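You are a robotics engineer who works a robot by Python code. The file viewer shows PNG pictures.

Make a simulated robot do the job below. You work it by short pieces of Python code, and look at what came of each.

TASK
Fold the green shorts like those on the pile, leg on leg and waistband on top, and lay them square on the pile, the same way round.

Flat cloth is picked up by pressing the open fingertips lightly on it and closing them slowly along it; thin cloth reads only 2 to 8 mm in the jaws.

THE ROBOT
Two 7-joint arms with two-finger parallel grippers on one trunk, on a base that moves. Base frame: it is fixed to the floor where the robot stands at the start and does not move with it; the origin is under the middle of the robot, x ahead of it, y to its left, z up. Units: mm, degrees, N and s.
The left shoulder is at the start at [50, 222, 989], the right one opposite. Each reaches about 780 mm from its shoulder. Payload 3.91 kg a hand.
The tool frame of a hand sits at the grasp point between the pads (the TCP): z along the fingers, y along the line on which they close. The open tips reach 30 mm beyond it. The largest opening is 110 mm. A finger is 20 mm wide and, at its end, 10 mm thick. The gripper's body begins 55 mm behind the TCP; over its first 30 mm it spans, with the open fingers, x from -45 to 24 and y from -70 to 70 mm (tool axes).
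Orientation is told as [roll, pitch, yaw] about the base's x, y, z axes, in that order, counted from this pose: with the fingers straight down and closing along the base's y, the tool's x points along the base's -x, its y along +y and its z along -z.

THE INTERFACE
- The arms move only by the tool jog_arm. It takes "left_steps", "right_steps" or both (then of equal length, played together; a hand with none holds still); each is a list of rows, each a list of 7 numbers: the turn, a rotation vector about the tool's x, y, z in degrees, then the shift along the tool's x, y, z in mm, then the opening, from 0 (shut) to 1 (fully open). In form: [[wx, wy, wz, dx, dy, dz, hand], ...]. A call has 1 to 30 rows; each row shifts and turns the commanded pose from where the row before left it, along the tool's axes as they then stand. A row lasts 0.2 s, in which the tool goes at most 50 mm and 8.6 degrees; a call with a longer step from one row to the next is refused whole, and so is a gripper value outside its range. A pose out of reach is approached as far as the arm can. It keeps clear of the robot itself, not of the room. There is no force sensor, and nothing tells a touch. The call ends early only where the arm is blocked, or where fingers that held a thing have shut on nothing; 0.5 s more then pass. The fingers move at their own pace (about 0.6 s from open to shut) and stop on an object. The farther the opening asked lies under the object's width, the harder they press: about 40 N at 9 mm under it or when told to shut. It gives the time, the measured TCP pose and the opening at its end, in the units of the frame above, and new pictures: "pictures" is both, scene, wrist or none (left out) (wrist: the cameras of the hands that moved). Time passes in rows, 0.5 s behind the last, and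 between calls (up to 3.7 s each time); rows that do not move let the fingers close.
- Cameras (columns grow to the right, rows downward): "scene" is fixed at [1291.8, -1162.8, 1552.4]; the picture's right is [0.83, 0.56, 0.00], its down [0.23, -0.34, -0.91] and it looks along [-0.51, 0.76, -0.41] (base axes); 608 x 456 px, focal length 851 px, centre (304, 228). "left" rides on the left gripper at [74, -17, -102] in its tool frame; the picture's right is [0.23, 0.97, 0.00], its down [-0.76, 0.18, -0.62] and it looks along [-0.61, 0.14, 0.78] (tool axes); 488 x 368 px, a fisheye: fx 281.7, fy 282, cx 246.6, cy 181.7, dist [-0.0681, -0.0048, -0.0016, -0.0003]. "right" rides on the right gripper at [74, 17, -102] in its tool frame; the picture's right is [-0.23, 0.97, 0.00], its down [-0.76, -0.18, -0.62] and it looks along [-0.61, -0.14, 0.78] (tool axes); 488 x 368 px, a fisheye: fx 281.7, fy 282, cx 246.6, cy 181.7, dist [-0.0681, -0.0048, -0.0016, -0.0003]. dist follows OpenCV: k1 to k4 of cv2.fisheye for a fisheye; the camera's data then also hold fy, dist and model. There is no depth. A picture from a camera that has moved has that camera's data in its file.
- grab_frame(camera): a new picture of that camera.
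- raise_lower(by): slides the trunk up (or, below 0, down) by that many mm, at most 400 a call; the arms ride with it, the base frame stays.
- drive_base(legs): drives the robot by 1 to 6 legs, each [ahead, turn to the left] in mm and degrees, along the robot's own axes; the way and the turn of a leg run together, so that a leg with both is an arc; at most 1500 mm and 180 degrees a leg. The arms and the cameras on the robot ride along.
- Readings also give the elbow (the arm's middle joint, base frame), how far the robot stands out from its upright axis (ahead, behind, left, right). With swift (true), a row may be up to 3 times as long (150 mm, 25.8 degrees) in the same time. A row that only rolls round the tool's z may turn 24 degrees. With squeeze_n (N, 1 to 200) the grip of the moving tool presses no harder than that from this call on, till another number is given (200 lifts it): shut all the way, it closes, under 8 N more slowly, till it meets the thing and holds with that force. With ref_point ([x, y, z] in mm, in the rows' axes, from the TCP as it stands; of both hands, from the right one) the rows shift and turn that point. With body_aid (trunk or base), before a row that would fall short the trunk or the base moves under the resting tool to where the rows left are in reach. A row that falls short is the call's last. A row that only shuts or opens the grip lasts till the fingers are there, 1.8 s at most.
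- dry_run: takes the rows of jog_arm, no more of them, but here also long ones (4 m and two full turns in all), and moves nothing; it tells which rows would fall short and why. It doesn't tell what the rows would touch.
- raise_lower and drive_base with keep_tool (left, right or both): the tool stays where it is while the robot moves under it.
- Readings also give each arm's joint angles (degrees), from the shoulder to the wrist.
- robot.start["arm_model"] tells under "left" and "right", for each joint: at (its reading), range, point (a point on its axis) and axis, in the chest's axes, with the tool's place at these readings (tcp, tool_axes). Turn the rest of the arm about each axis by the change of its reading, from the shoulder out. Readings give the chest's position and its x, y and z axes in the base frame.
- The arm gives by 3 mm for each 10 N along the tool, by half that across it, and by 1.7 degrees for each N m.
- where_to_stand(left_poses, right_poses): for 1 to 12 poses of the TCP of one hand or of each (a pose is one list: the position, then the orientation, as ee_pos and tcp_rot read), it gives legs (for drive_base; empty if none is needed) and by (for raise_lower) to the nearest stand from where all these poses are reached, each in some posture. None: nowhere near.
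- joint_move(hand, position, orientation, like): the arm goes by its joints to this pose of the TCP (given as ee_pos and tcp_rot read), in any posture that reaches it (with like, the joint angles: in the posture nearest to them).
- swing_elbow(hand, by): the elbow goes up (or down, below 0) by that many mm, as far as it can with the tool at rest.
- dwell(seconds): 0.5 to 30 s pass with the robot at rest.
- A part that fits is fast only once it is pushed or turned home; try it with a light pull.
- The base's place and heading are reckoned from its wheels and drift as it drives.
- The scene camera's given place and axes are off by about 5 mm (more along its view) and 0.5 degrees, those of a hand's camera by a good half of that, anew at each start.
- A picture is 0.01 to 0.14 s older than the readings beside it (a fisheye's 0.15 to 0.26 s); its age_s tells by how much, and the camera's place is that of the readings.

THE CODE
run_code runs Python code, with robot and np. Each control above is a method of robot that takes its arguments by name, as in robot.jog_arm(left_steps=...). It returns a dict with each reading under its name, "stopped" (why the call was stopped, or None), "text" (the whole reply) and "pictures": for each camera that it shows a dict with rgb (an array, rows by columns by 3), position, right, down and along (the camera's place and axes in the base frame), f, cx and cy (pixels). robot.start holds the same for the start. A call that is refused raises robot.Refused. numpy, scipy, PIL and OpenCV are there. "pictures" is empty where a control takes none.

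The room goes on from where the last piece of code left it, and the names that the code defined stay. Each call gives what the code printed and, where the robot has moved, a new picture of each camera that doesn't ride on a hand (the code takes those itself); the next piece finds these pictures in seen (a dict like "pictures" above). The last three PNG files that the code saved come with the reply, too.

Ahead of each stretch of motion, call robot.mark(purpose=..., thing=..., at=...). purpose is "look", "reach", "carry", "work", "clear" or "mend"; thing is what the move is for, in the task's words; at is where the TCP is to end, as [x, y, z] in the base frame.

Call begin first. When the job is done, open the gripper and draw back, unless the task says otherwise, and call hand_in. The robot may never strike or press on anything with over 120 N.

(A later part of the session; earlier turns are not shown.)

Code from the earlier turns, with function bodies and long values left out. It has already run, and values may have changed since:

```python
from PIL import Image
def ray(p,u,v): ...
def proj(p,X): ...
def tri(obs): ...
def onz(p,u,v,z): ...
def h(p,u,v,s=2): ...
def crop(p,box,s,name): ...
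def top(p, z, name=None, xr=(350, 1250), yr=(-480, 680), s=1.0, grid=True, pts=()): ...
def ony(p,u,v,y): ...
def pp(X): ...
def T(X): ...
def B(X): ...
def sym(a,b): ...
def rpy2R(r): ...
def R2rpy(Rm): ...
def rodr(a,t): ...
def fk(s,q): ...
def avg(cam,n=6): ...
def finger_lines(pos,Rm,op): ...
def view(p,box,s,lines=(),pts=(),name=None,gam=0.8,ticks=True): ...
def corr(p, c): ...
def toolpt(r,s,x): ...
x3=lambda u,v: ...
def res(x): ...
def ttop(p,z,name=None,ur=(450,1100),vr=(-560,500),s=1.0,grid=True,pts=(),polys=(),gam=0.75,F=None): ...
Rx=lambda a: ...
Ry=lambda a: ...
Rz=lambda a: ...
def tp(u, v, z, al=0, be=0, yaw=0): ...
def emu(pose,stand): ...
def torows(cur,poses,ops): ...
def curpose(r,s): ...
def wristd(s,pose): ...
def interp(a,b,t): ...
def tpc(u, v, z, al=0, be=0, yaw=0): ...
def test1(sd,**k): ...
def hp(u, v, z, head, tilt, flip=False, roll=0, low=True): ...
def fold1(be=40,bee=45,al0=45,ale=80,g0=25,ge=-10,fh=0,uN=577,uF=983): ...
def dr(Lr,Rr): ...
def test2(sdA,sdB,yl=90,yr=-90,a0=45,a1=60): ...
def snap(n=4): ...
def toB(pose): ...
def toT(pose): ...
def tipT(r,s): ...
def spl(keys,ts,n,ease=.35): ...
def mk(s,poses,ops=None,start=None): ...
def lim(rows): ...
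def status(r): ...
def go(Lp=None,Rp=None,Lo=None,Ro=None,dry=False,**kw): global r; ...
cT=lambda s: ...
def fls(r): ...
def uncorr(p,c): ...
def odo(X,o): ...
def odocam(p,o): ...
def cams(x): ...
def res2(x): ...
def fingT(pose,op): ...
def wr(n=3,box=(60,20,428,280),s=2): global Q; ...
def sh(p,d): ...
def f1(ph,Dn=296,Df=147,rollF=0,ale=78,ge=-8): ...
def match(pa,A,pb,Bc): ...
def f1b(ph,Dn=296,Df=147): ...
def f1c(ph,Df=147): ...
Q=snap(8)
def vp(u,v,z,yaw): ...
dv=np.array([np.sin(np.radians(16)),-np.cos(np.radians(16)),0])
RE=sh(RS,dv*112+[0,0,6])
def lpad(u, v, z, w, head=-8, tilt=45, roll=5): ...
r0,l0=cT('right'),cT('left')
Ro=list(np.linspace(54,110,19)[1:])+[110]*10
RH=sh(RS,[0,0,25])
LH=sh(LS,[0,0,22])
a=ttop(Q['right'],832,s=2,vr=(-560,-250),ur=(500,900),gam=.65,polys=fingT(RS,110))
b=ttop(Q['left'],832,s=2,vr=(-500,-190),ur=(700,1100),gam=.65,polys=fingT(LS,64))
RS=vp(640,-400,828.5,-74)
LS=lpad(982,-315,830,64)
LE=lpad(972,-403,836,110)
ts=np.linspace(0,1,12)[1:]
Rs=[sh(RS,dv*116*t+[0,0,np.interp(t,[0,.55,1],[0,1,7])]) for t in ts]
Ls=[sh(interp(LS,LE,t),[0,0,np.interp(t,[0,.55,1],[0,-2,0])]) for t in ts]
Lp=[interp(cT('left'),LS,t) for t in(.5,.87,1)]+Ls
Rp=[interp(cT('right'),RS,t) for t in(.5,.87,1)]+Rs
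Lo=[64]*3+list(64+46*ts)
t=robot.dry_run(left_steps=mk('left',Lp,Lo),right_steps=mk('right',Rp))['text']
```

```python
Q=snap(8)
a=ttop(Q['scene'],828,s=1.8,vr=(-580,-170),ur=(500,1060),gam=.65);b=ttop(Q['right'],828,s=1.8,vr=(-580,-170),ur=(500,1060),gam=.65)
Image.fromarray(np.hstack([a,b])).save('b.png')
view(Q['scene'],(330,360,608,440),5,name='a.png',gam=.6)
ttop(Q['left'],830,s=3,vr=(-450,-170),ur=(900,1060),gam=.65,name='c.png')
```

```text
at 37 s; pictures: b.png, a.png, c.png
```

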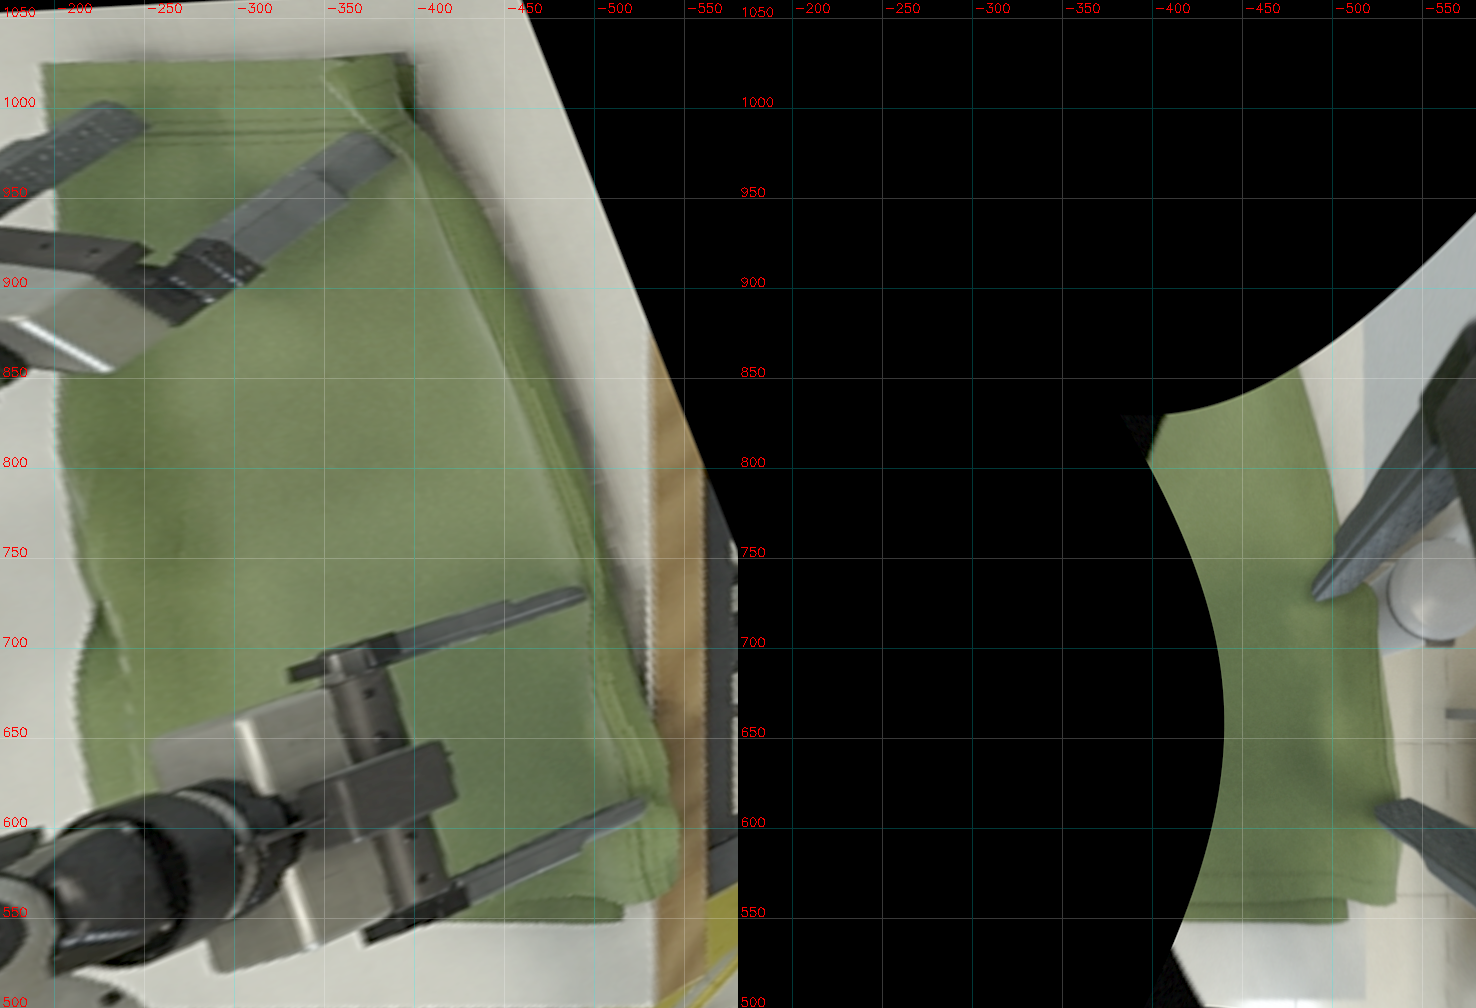

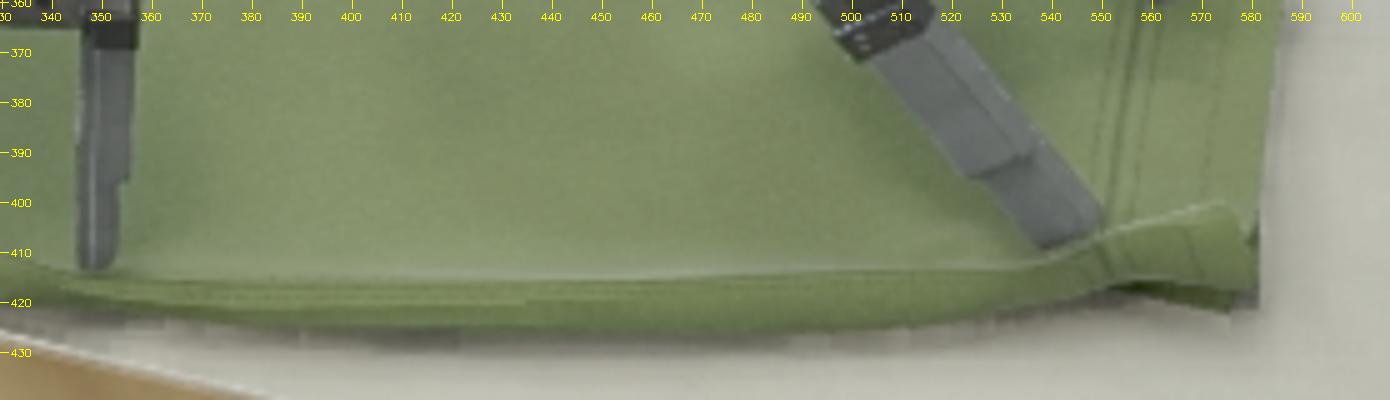

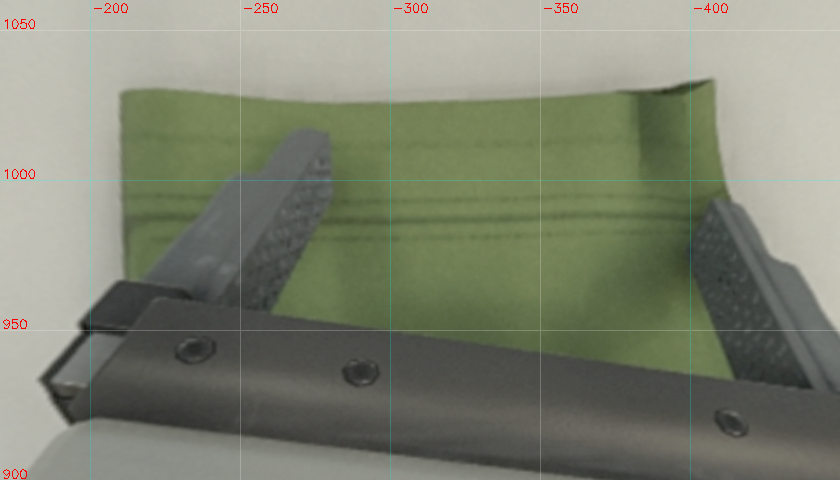

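```python
DG=vp(680,-290,826.5,90)
robot.mark(purpose='mend',thing='green shorts: top leg lies 25 mm too far out',at=[float(a) for a in toB(DG)[0]])
l0,r0=cT('left'),cT('right')
LH=sh(DG,[0,0,22]);RH=vp(765,-520,900,-90)
Lp=spl([l0,sh(interp(l0,LH,.04),[0,0,30]),(np.array([830,-290,930.]),interp(l0,LH,.58)[1]),LH],[0,.14,.58,1],16,.2)
Rp=spl([r0,sh(r0,[4,-2,35]),RH],[0,.3,1],16,.4)
Ro=list(np.interp(np.arange(16),[0,4,14],[110,110,70]))
t=robot.dry_run(left_steps=mk('left',Lp),right_steps=mk('right',Rp,Ro))['text'];print(t,lim(mk('left',Lp)))
if 'every row' in t:
    go(Lp,Rp,None,Ro)
    wr(box=(0,0,488,280))
    a=ttop(Q['scene'],828,s=1.8,vr=(-580,-170),ur=(500,1060),gam=.65);b=ttop(Q['left'],828,s=1.8,vr=(-580,-170),ur=(500,1060),gam=.65,polys=fingT(DG,110))
    Image.fromarray(np.hstack([a,b])).save('b.png')
```

```text
every row is in reach (np.float64(7.6), np.float64(25.2))
t 40.4 stopped None chest [356.1, -26.1, 988.5]
left tip [ 679.9 -290.6  849. ] meas-cmd [-0.  -0.7  0.5] rot [ 0.2 -0.1  0.1] open 109.7 elbow [ 733.   -8. 1082.] q [108.7, 4.4, -95.6, 90.1, -71.5, 86.2, 14.4]
right tip [ 765.  -519.7  900.7] meas-cmd [-0.1  0.3  0.7] rot [ 0.   0.  -0.1] open 69.7 elbow [ 489. -561. 1045.] q [102.4, 35.3, -85.1, 67.2, -85.1, 105.0, -77.5]
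at 41 s; pictures: scene, w.png, b.png
```

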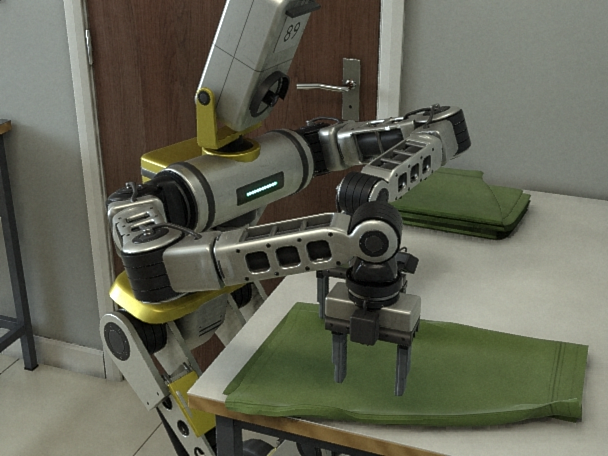

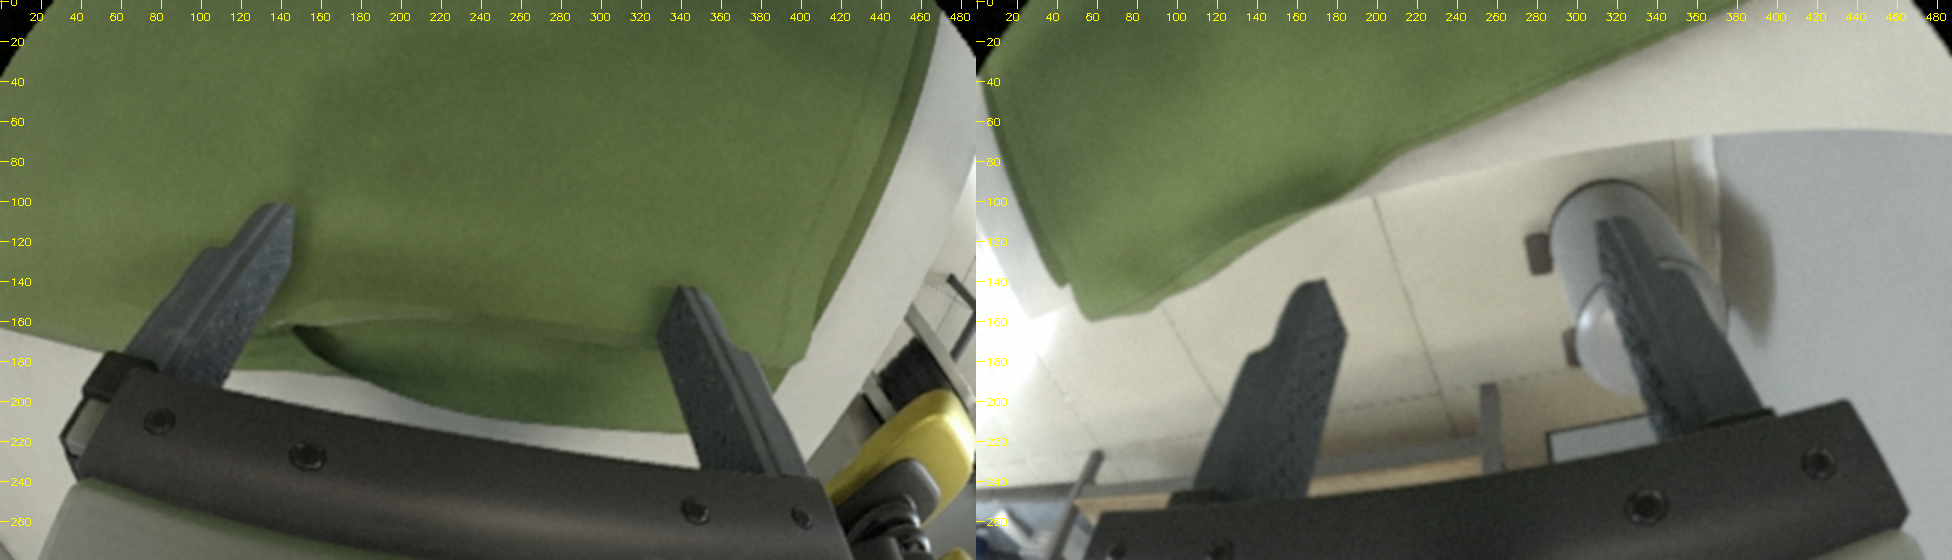

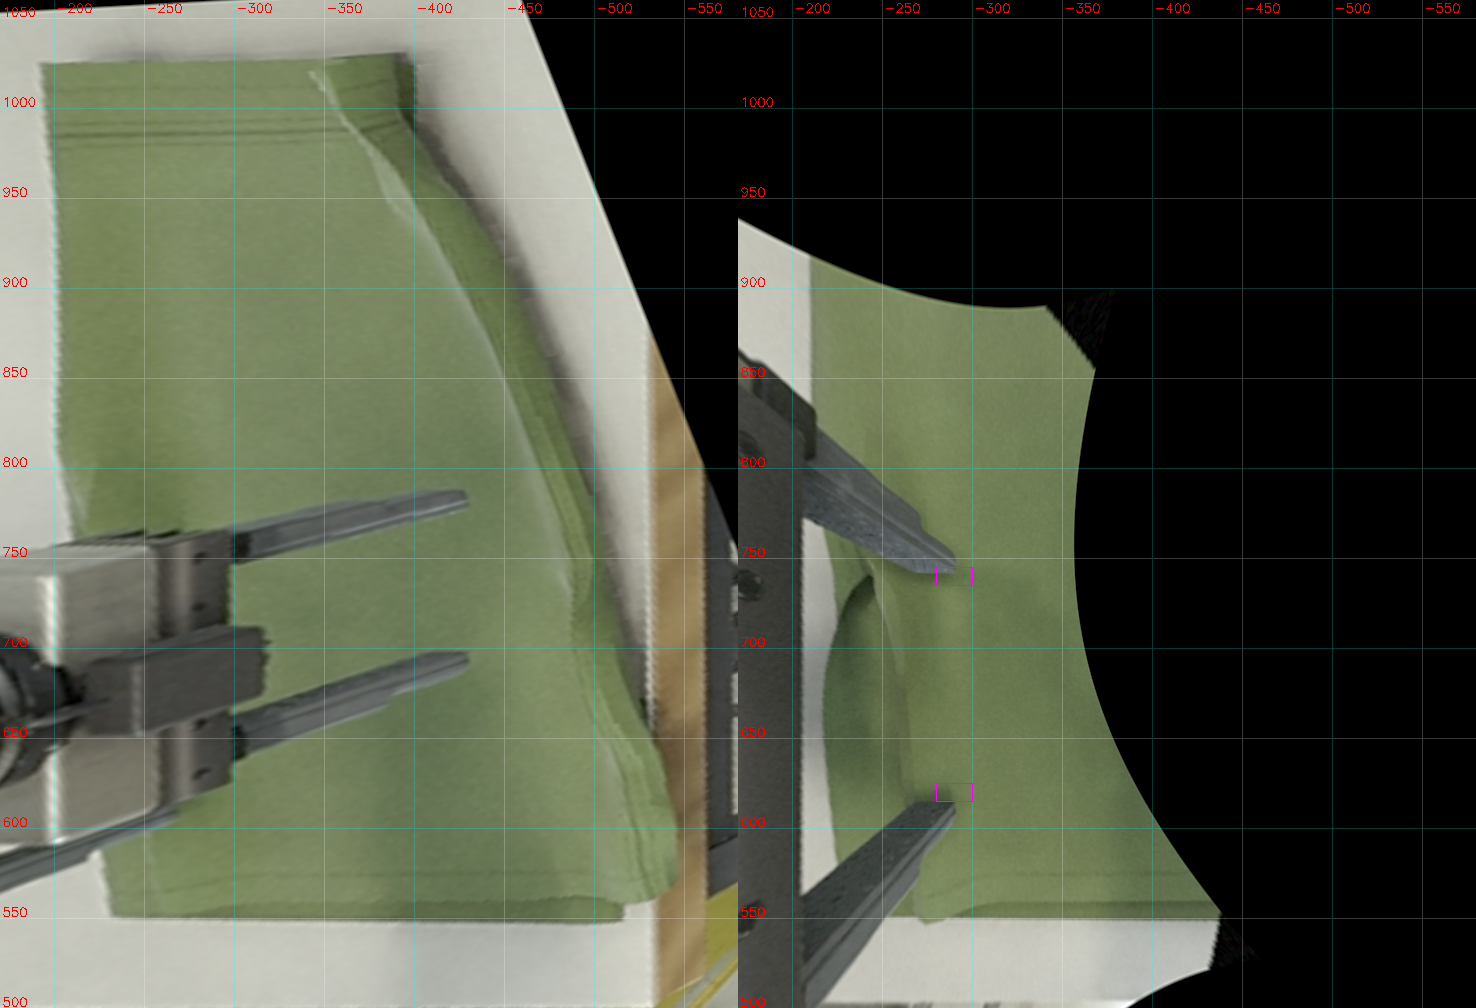

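```python
DG=vp(680,-305,826.0,90)
go([interp(cT('left'),DG,t) for t in(.5,.85,1)])
```

```text
t 41.4 stopped None chest [356.1, -26.0, 988.5]
left tip [ 681.  -305.1  826.5] meas-cmd [0.9 0.1 0.5] rot [ 0.1 -0.1  0. ] open 109.7 elbow [ 732.  -22. 1069.] q [106.2, 1.7, -97.3, 87.1, -73.4, 84.4, 13.9]
right tip [ 764.7 -519.7  900.8] meas-cmd [-0.3  0.2  0.8] rot [ 0.   0.  -0.1] open 69.7 elbow [ 489. -561. 1045.] q [102.4, 35.4, -85.1, 67.4, -85.2, 104.9, -77.4]
at 41 s; pictures: scene
```

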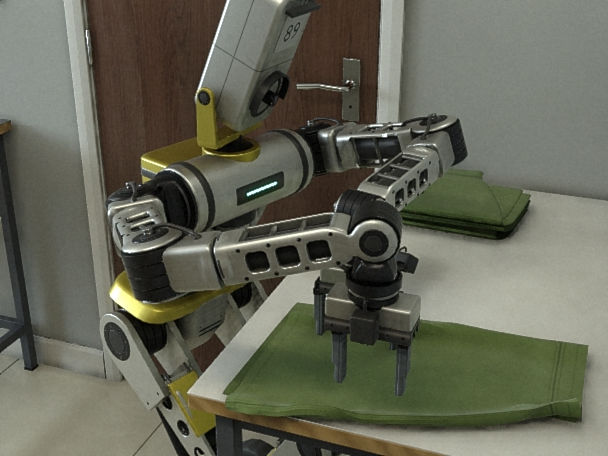

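```python
QA=snap(4)
DG=vp(680,-305,824.4,90)
go([DG])
```

```text
t 41.9 stopped None chest [356.0, -25.9, 988.5]
left tip [ 680.9 -304.8  825.5] meas-cmd [0.8 0.3 1.1] rot [ 0.1 -0.1  0. ] open 109.7 elbow [ 732.  -22. 1069.] q [106.2, 1.7, -97.4, 87.2, -73.5, 84.3, 14.0]
right tip [ 764.8 -519.6  900.8] meas-cmd [-0.3  0.3  0.8] rot [ 0.   0.  -0.1] open 69.7 elbow [ 489. -561. 1045.] q [102.4, 35.4, -85.1, 67.4, -85.2, 104.9, -77.4]
at 42 s; pictures: scene
```

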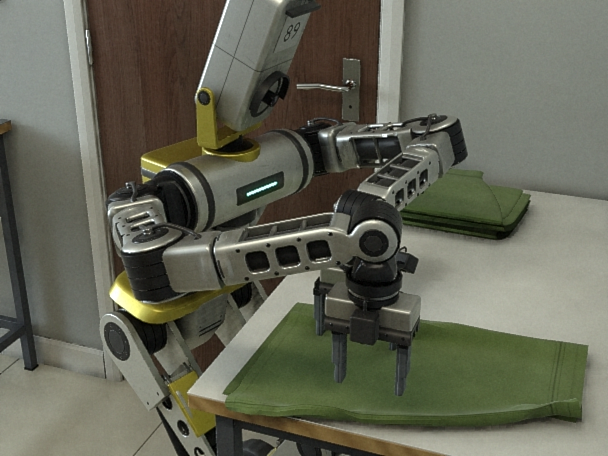

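```python
DE=sh(DG,[-6,27,0])
go([interp(DG,DE,t) for t in(.1,.28,.48,.68,.87,1)])
wr(n=6,box=(0,0,488,280))
k=dict(s=1.6,vr=(-570,-160),ur=(500,1060),gam=.65)
Image.fromarray(np.hstack([ttop(QA['scene'],828,**k),ttop(Q['scene'],828,**k)])).save('a.png')
k=dict(s=2,vr=(-380,-160),ur=(520,900),gam=.65);k2=dict(s=2,vr=(-560,-400),ur=(520,900),gam=.65)
Image.fromarray(np.hstack([ttop(QA['left'],828,**k),ttop(Q['left'],828,**k),ttop(QA['right'],828,**k2),ttop(Q['right'],828,**k2)])).save('b.png')
```

```text
t 43.3 stopped None chest [356.1, -26.0, 988.5]
left tip [ 674.7 -279.   825.7] meas-cmd [ 0.8 -0.8  1.3] rot [0.1 0.1 0.1] open 109.7 elbow [7.390e+02 1.000e+00 1.073e+03] q [106.9, 6.5, -97.3, 94.9, -73.8, 83.4, 16.8]
right tip [ 764.7 -519.7  900.7] meas-cmd [-0.3  0.2  0.7] rot [ 0.   0.  -0.1] open 69.7 elbow [ 489. -561. 1045.] q [102.4, 35.4, -85.1, 67.4, -85.2, 104.9, -77.4]
at 43 s; pictures: scene, w.png, a.png, b.png
```

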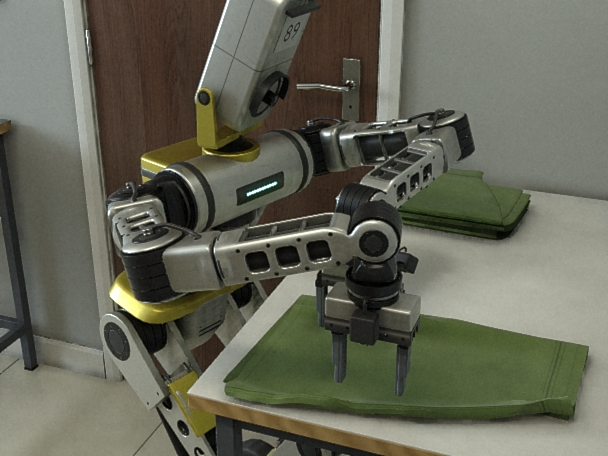

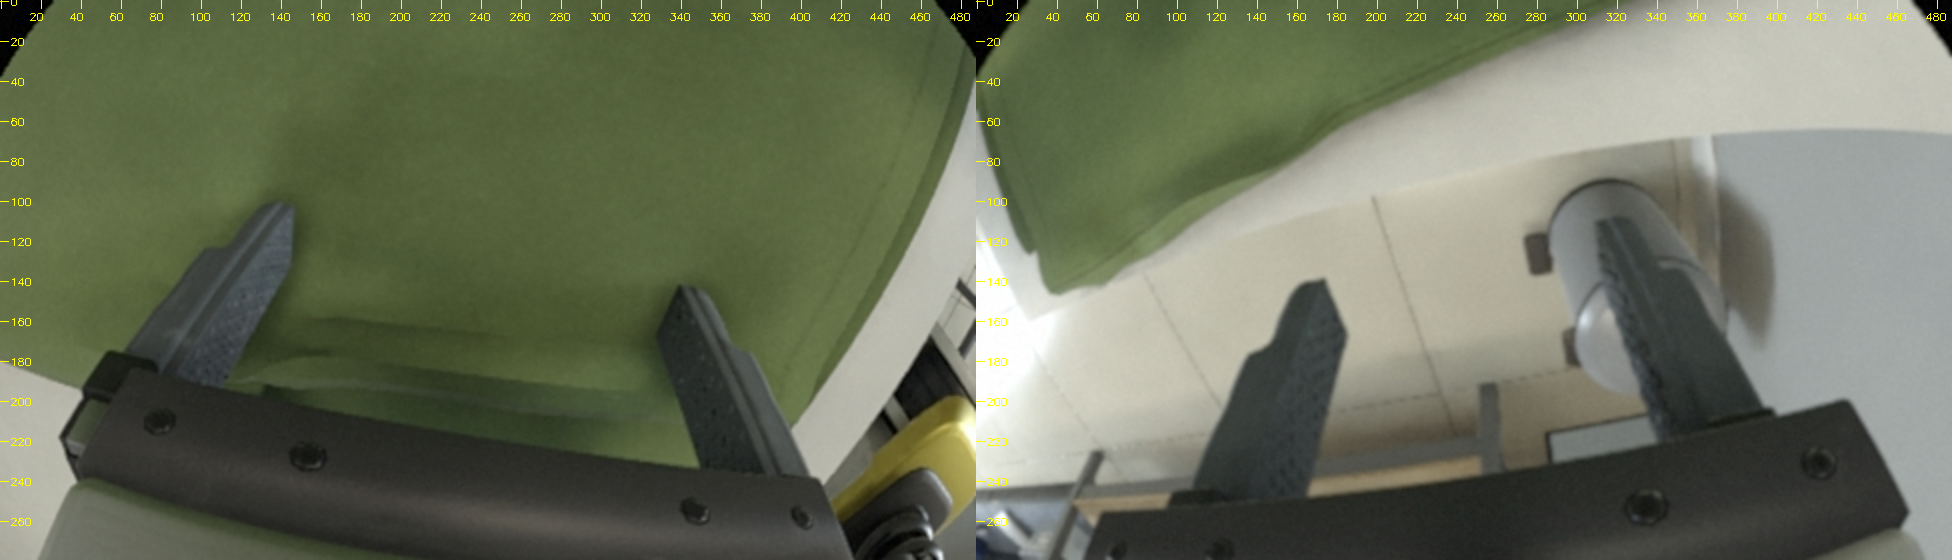

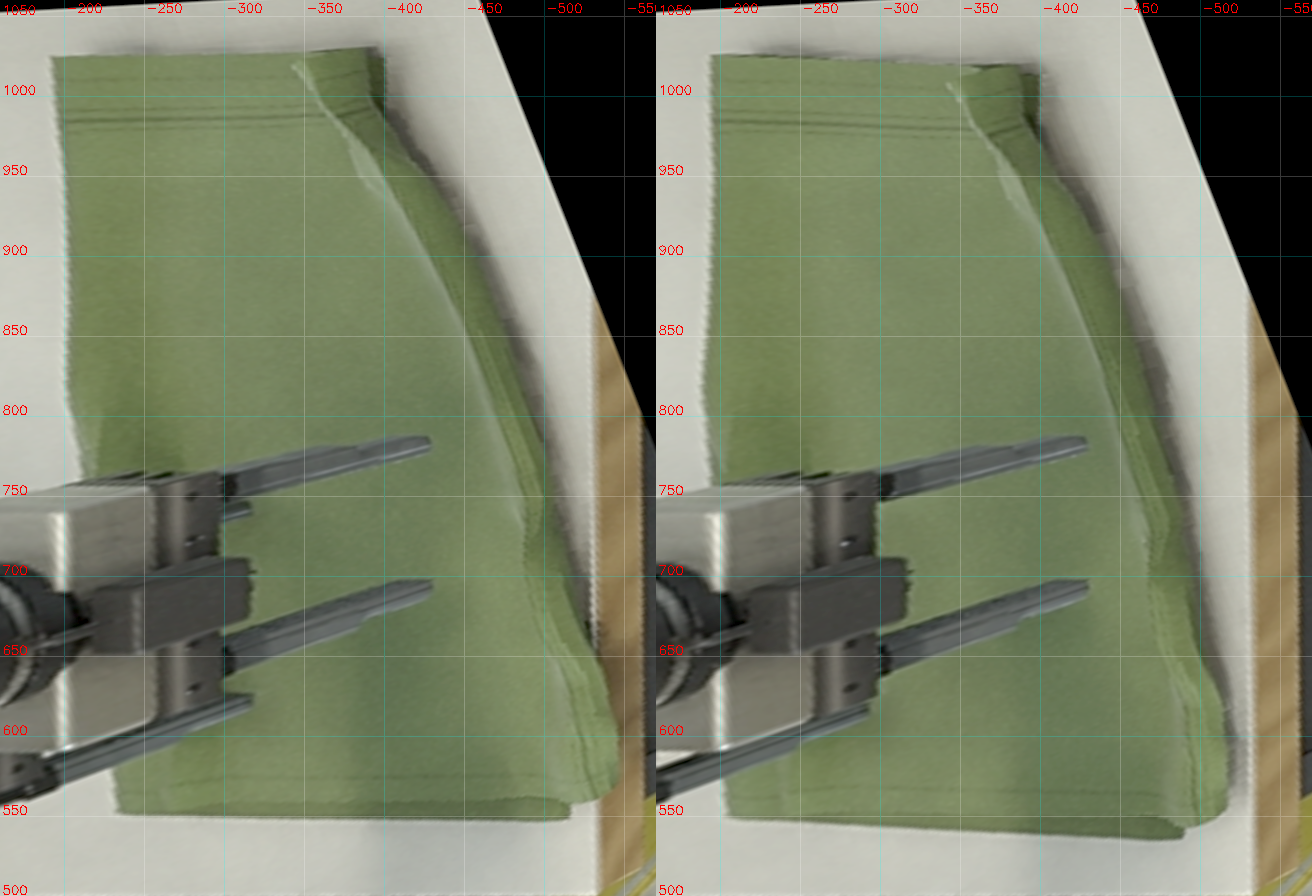

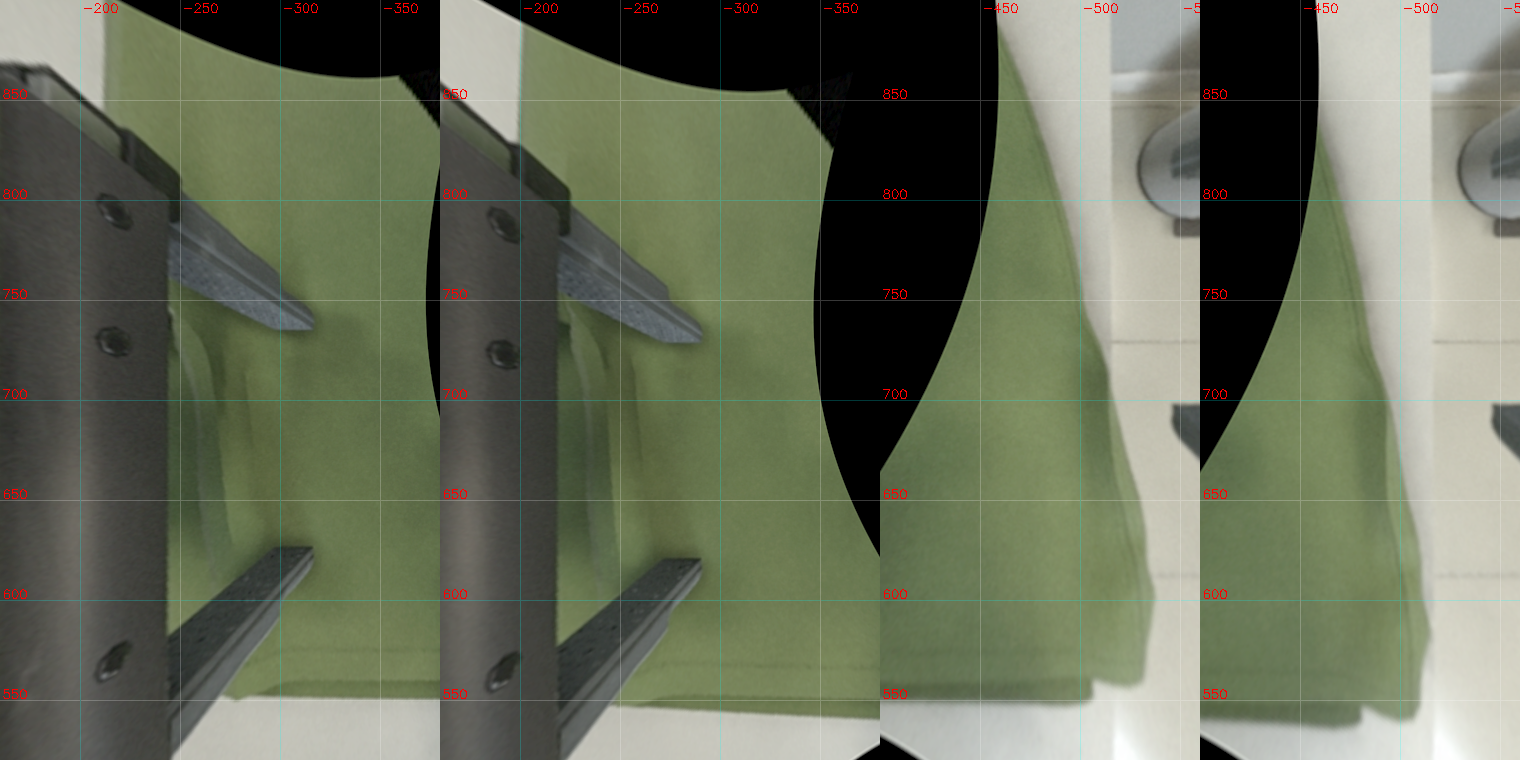

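```python
QB=Q
d0=cT('left')
go([sh(d0,v) for v in([0,0,3],[-1,8,3.2],[-2,17,3.2],[-3,26,3.2],[-4,35,3.2],[-5,42,3.2],[-5,45,3.2])])
wr(n=6,box=(0,0,488,280))
k=dict(s=1.6,vr=(-570,-160),ur=(500,1060),gam=.65)
Image.fromarray(np.hstack([ttop(QB['scene'],828,**k),ttop(Q['scene'],828,**k)])).save('a.png')
k=dict(s=2,vr=(-380,-160),ur=(520,900),gam=.65);k2=dict(s=2,vr=(-560,-400),ur=(520,900),gam=.65)
Image.fromarray(np.hstack([ttop(QB['left'],828,**k),ttop(Q['left'],828,**k),ttop(QB['right'],828,**k2),ttop(Q['right'],828,**k2)])).save('b.png')
```

```text
t 45.1 stopped None chest [356.2, -26.1, 988.3]
left tip [ 670.2 -233.3  828. ] meas-cmd [ 1.2 -0.   0.4] rot [0.1 0.  0.1] open 109.7 elbow [ 746.   44. 1081.] q [109.0, 14.5, -98.0, 105.9, -73.2, 82.3, 19.2]
right tip [ 764.8 -519.8  900.7] meas-cmd [-0.2  0.2  0.7] rot [ 0.   0.  -0.1] open 69.7 elbow [ 489. -561. 1045.] q [102.4, 35.4, -85.1, 67.4, -85.1, 104.9, -77.4]
at 45 s; pictures: scene, w.png, a.png, b.png
```

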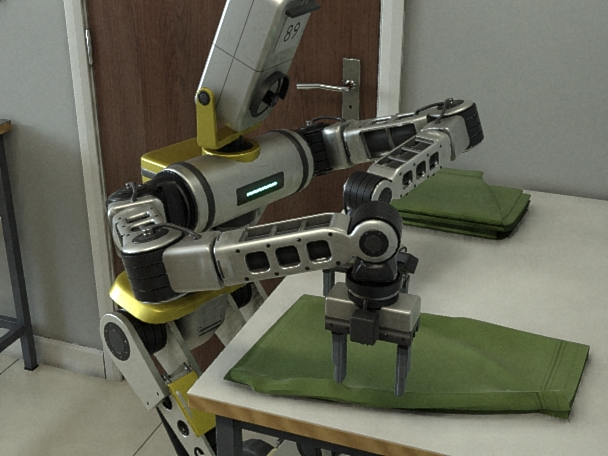

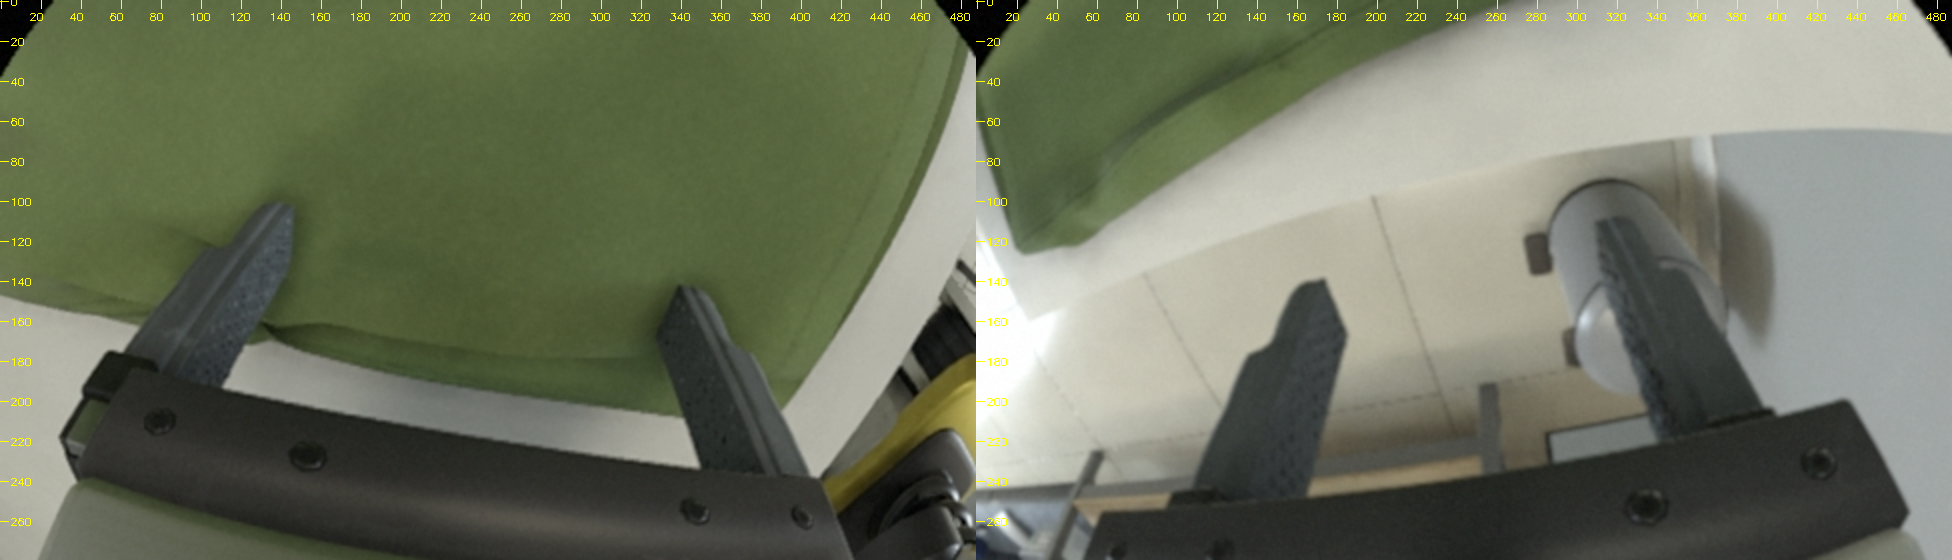

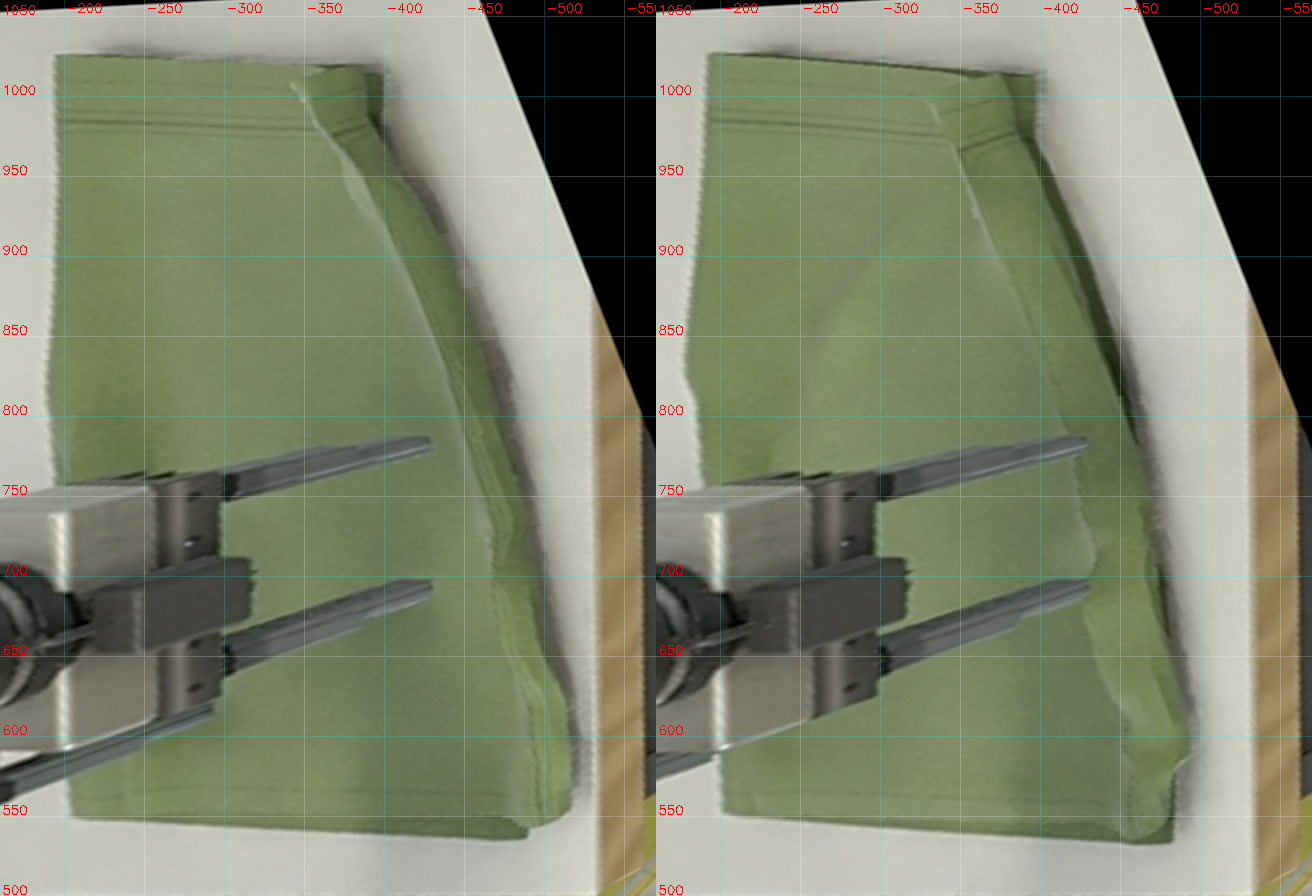

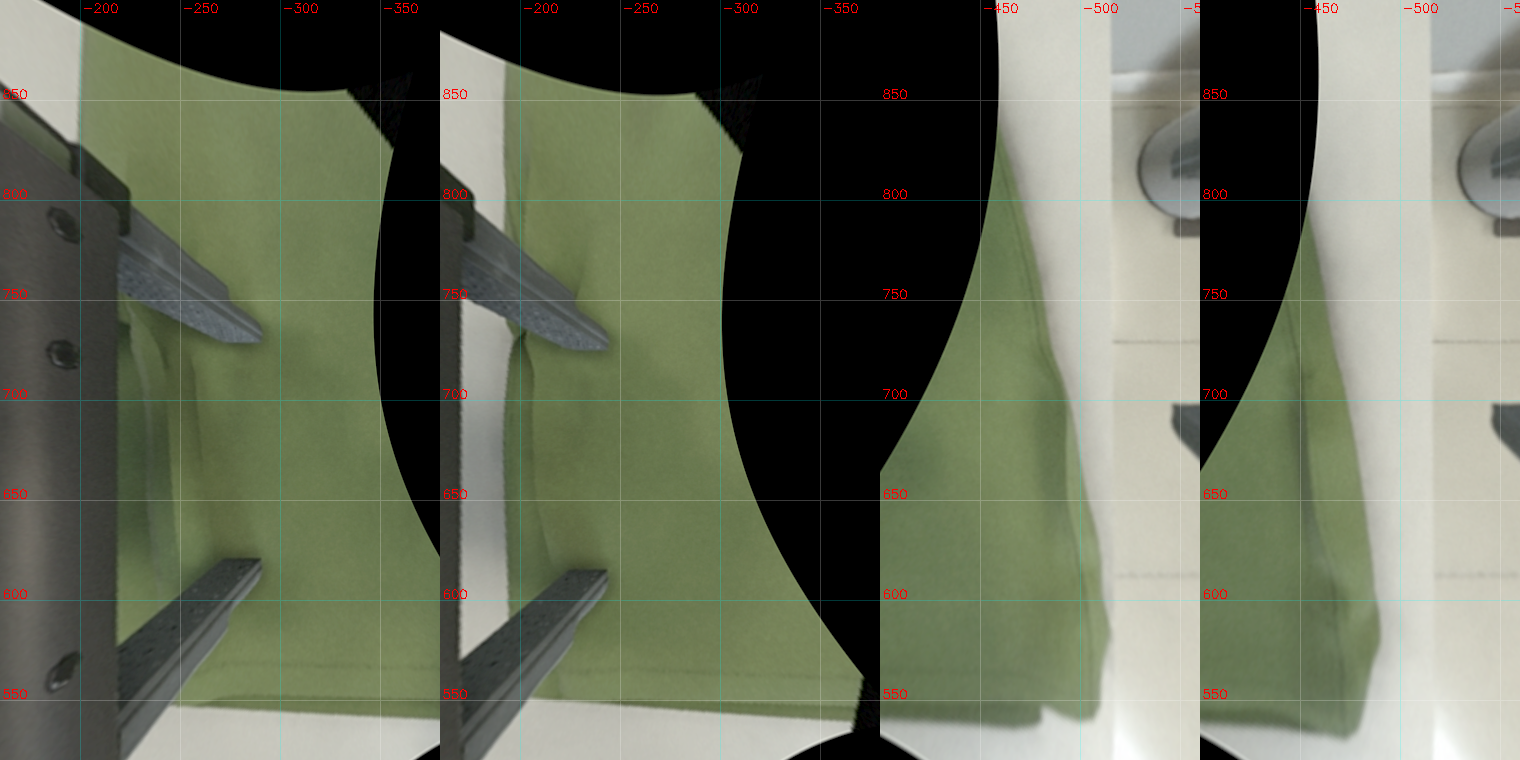

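```python
PL=vp(769,-220,825,86.5);PR=vp(755.5,-442,825,-93.5)
robot.mark(purpose='reach',thing='green shorts: both ends of the cross fold line',at=[float(a) for a in toB(PR)[0]])
l0,r0=cT('left'),cT('right')
LH,RH=sh(PL,[0,0,50]),sh(PR,[0,0,55])
Lp=spl([l0,sh(l0,[6,1,28]),LH],[0,.35,1],9,.4);Rp=spl([r0,RH],[0,1],9,.7)
Lo=list(np.interp(np.arange(9),[0,2,8],[110,110,70]))
t=robot.dry_run(left_steps=mk('left',Lp,Lo),right_steps=mk('right',Rp))['text'];print(t)
if 'every row' in t:
    go(Lp,Rp,Lo)
    wr(n=6,box=(0,0,488,280))
    view(Q['scene'],(200,260,608,440),4,name='a.png',gam=.6)
    k=dict(s=2,vr=(-530,-160),ur=(510,960),gam=.65)
    Image.fromarray(np.hstack([ttop(Q['left'],830,polys=fingT(PL,70),**k),ttop(Q['right'],830,polys=fingT(PR,70),**k)])).save('b.png')
```

```text
every row is in reach
t 47.4 stopped None chest [356.1, -26.1, 988.3]
left tip [ 769.7 -219.8  875.3] meas-cmd [0.5 0.2 0.3] rot [ 0.2 -0.2  0.1] open 70.5 elbow [ 748.   68. 1083.] q [109.5, 19.1, -95.6, 89.2, -71.8, 91.4, -3.9]
right tip [ 755.7 -441.5  880.3] meas-cmd [0.1 0.5 0.3] rot [ 0.   0.  -0.2] open 69.7 elbow [ 498. -556. 1036.] q [100.2, 33.5, -84.3, 80.8, -83.3, 102.4, -58.8]
at 47 s; pictures: scene, w.png, a.png, b.png
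```

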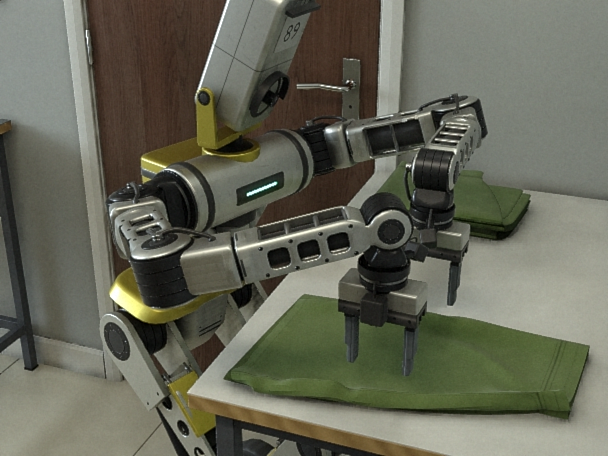

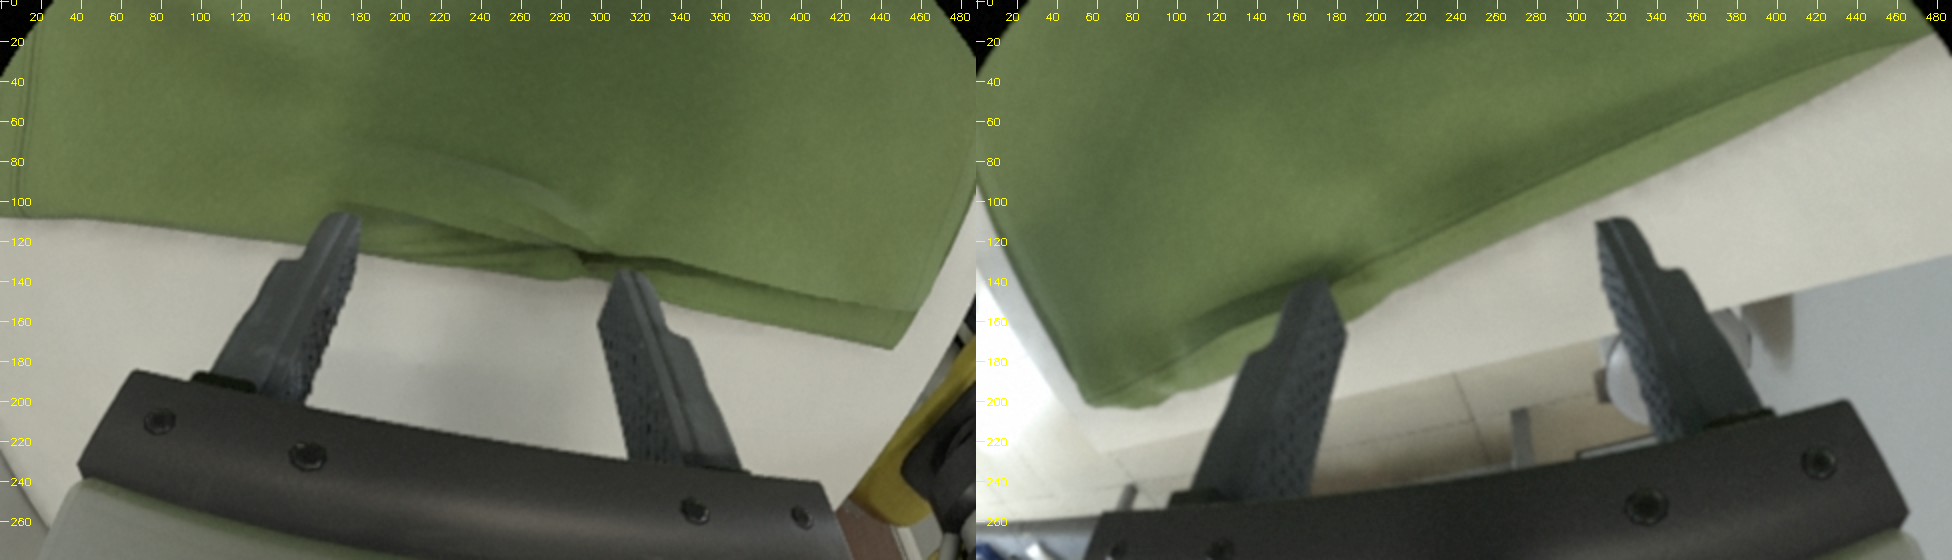

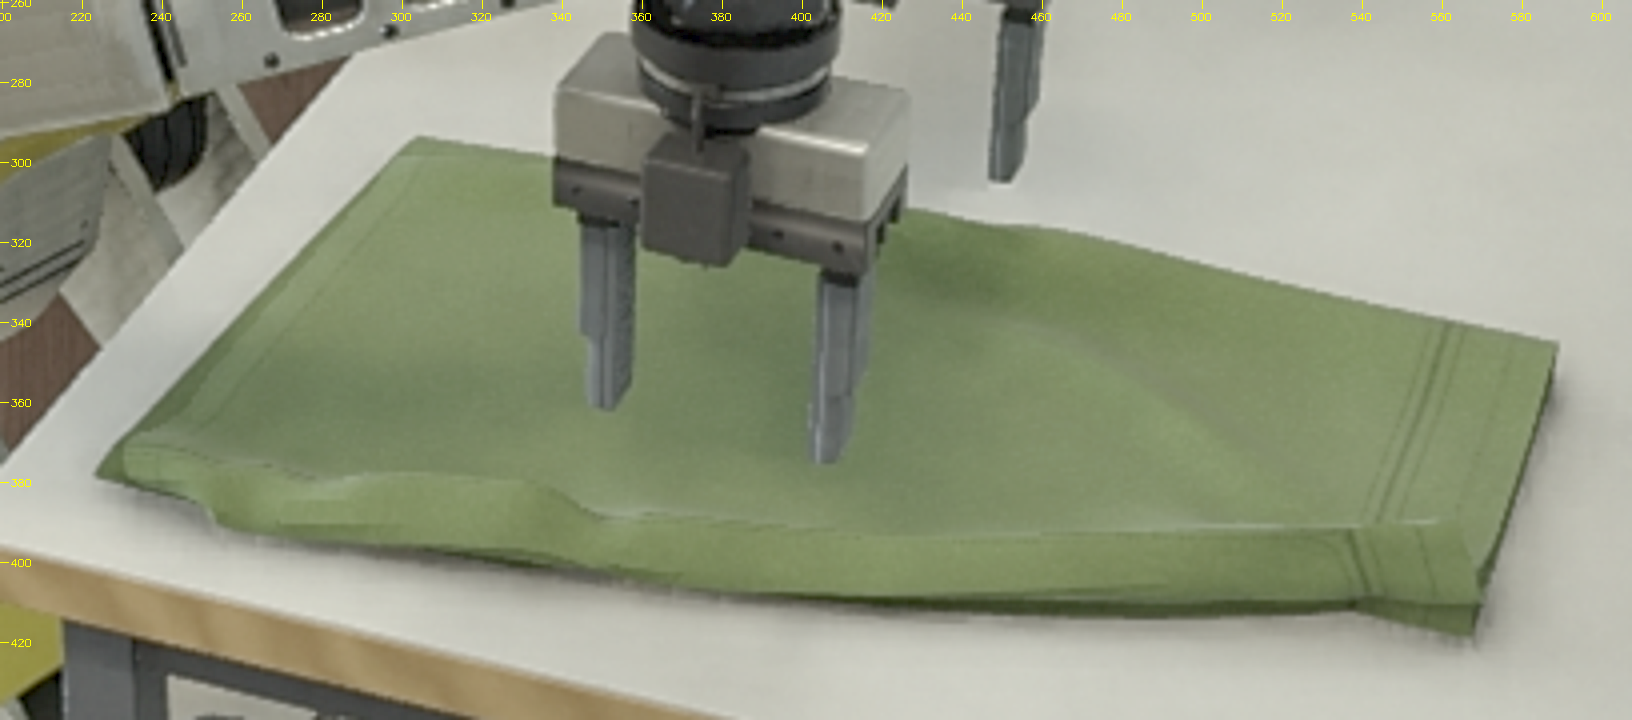

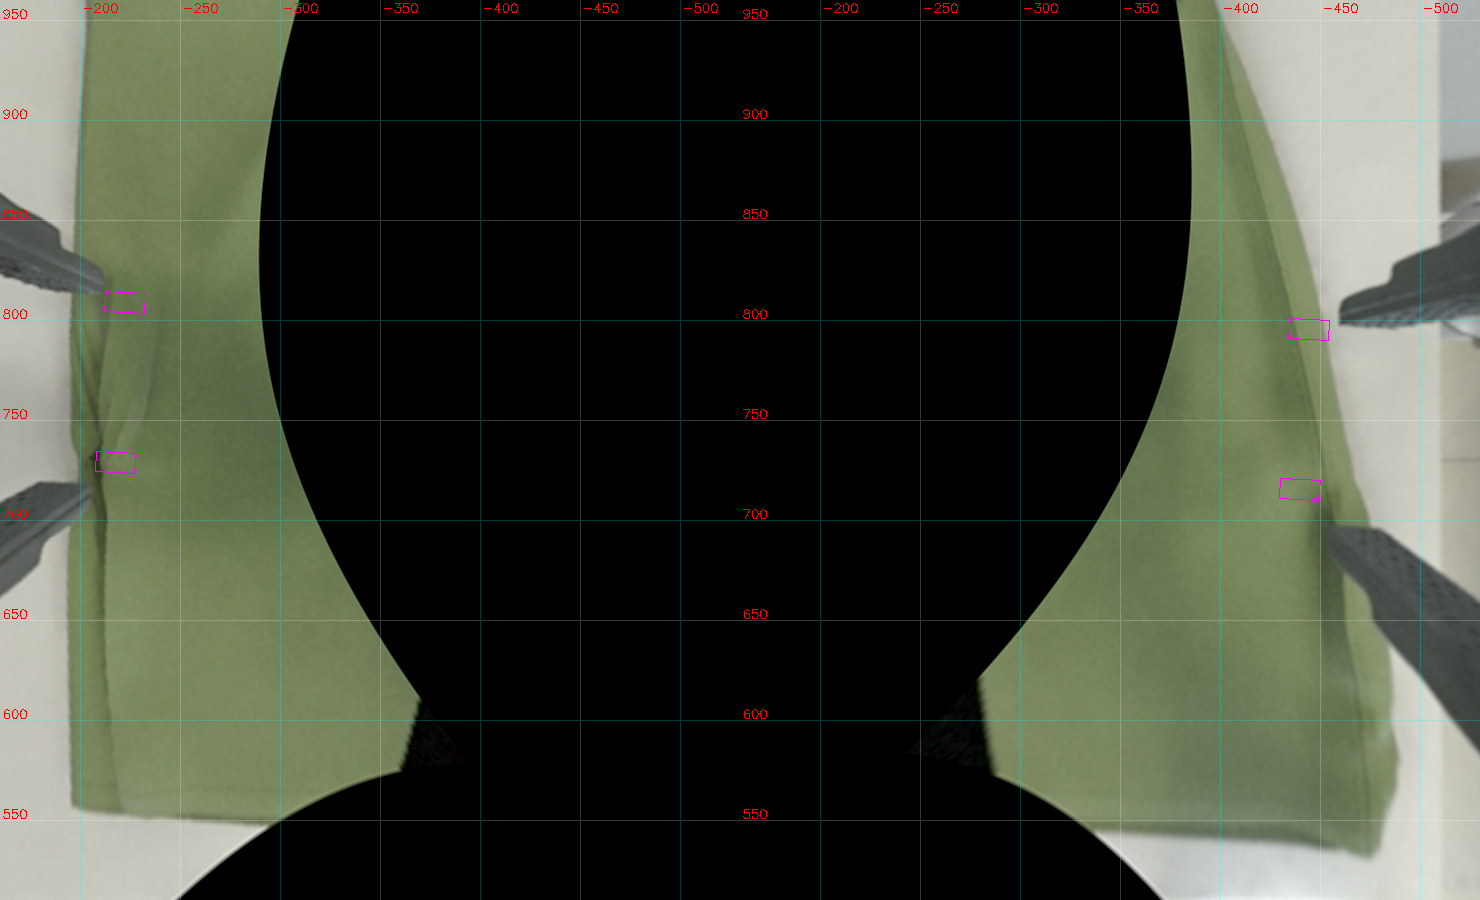

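```python
PL=hp(770,-230,823.2,-93.5,6,flip=True);PR=hp(757.8,-428,823.2,86.5,6,flip=True)
print(R2rpy(PL[1]),R2rpy(PR[1]),R2rpy(cT('left')[1]),R2rpy(cT('right')[1]))
```

```text
[  0.   -6.  -93.5] [ 6.36110936e-15 -6.00000000e+00  8.65000000e+01] [ 0.   0.  86.5] [  0.    0.  -93.5]
at 47 s; pictures: none, as the robot has not moved
```

```python
PL=hp(770,-230,823.0,-93.5,6);PR=hp(757.8,-428,823.0,86.5,6)
print(R2rpy(PL[1]),R2rpy(PR[1]))
tt=[.25,.52,.75,.9,.97,1]
def down(a,b):
    return [(np.r_[(a[0]+(b[0]-a[0])*min(1,t*1.35))[:2],(a[0]+(b[0]-a[0])*t)[2]],interp(a,b,min(1,t*1.35))[1]) for t in tt]
Lp,Rp=down(cT('left'),PL),down(cT('right'),PR)
t=robot.dry_run(left_steps=mk('left',Lp),right_steps=mk('right',Rp))['text'];print(t)
if 'every row' in t:
    go(Lp,Rp)
    wr(n=4,box=(0,0,488,280))
```

```text
[ 0.   6.  86.5] [  0.    6.  -93.5]
every row is in reach
t 49.3 stopped None chest [355.8, -26.0, 988.6]
left tip [ 770.  -241.   827.9] meas-cmd [ 0.8 -0.8  3.8] rot [-0.1  0.3 -0.3] open 69.4 elbow [ 756.   71. 1056.] q [104.2, 20.4, -97.6, 91.9, -76.3, 80.8, -2.6]
right tip [ 758.6 -417.8  825.6] meas-cmd [-0.   0.4  1.5] rot [-0.2 -0.2  0.1] open 69.7 elbow [ 497. -561. 1004.] q [93.0, 34.7, -84.1, 83.8, -83.5, 94.5, -56.9]
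at 49 s; pictures: scene, w.png
```

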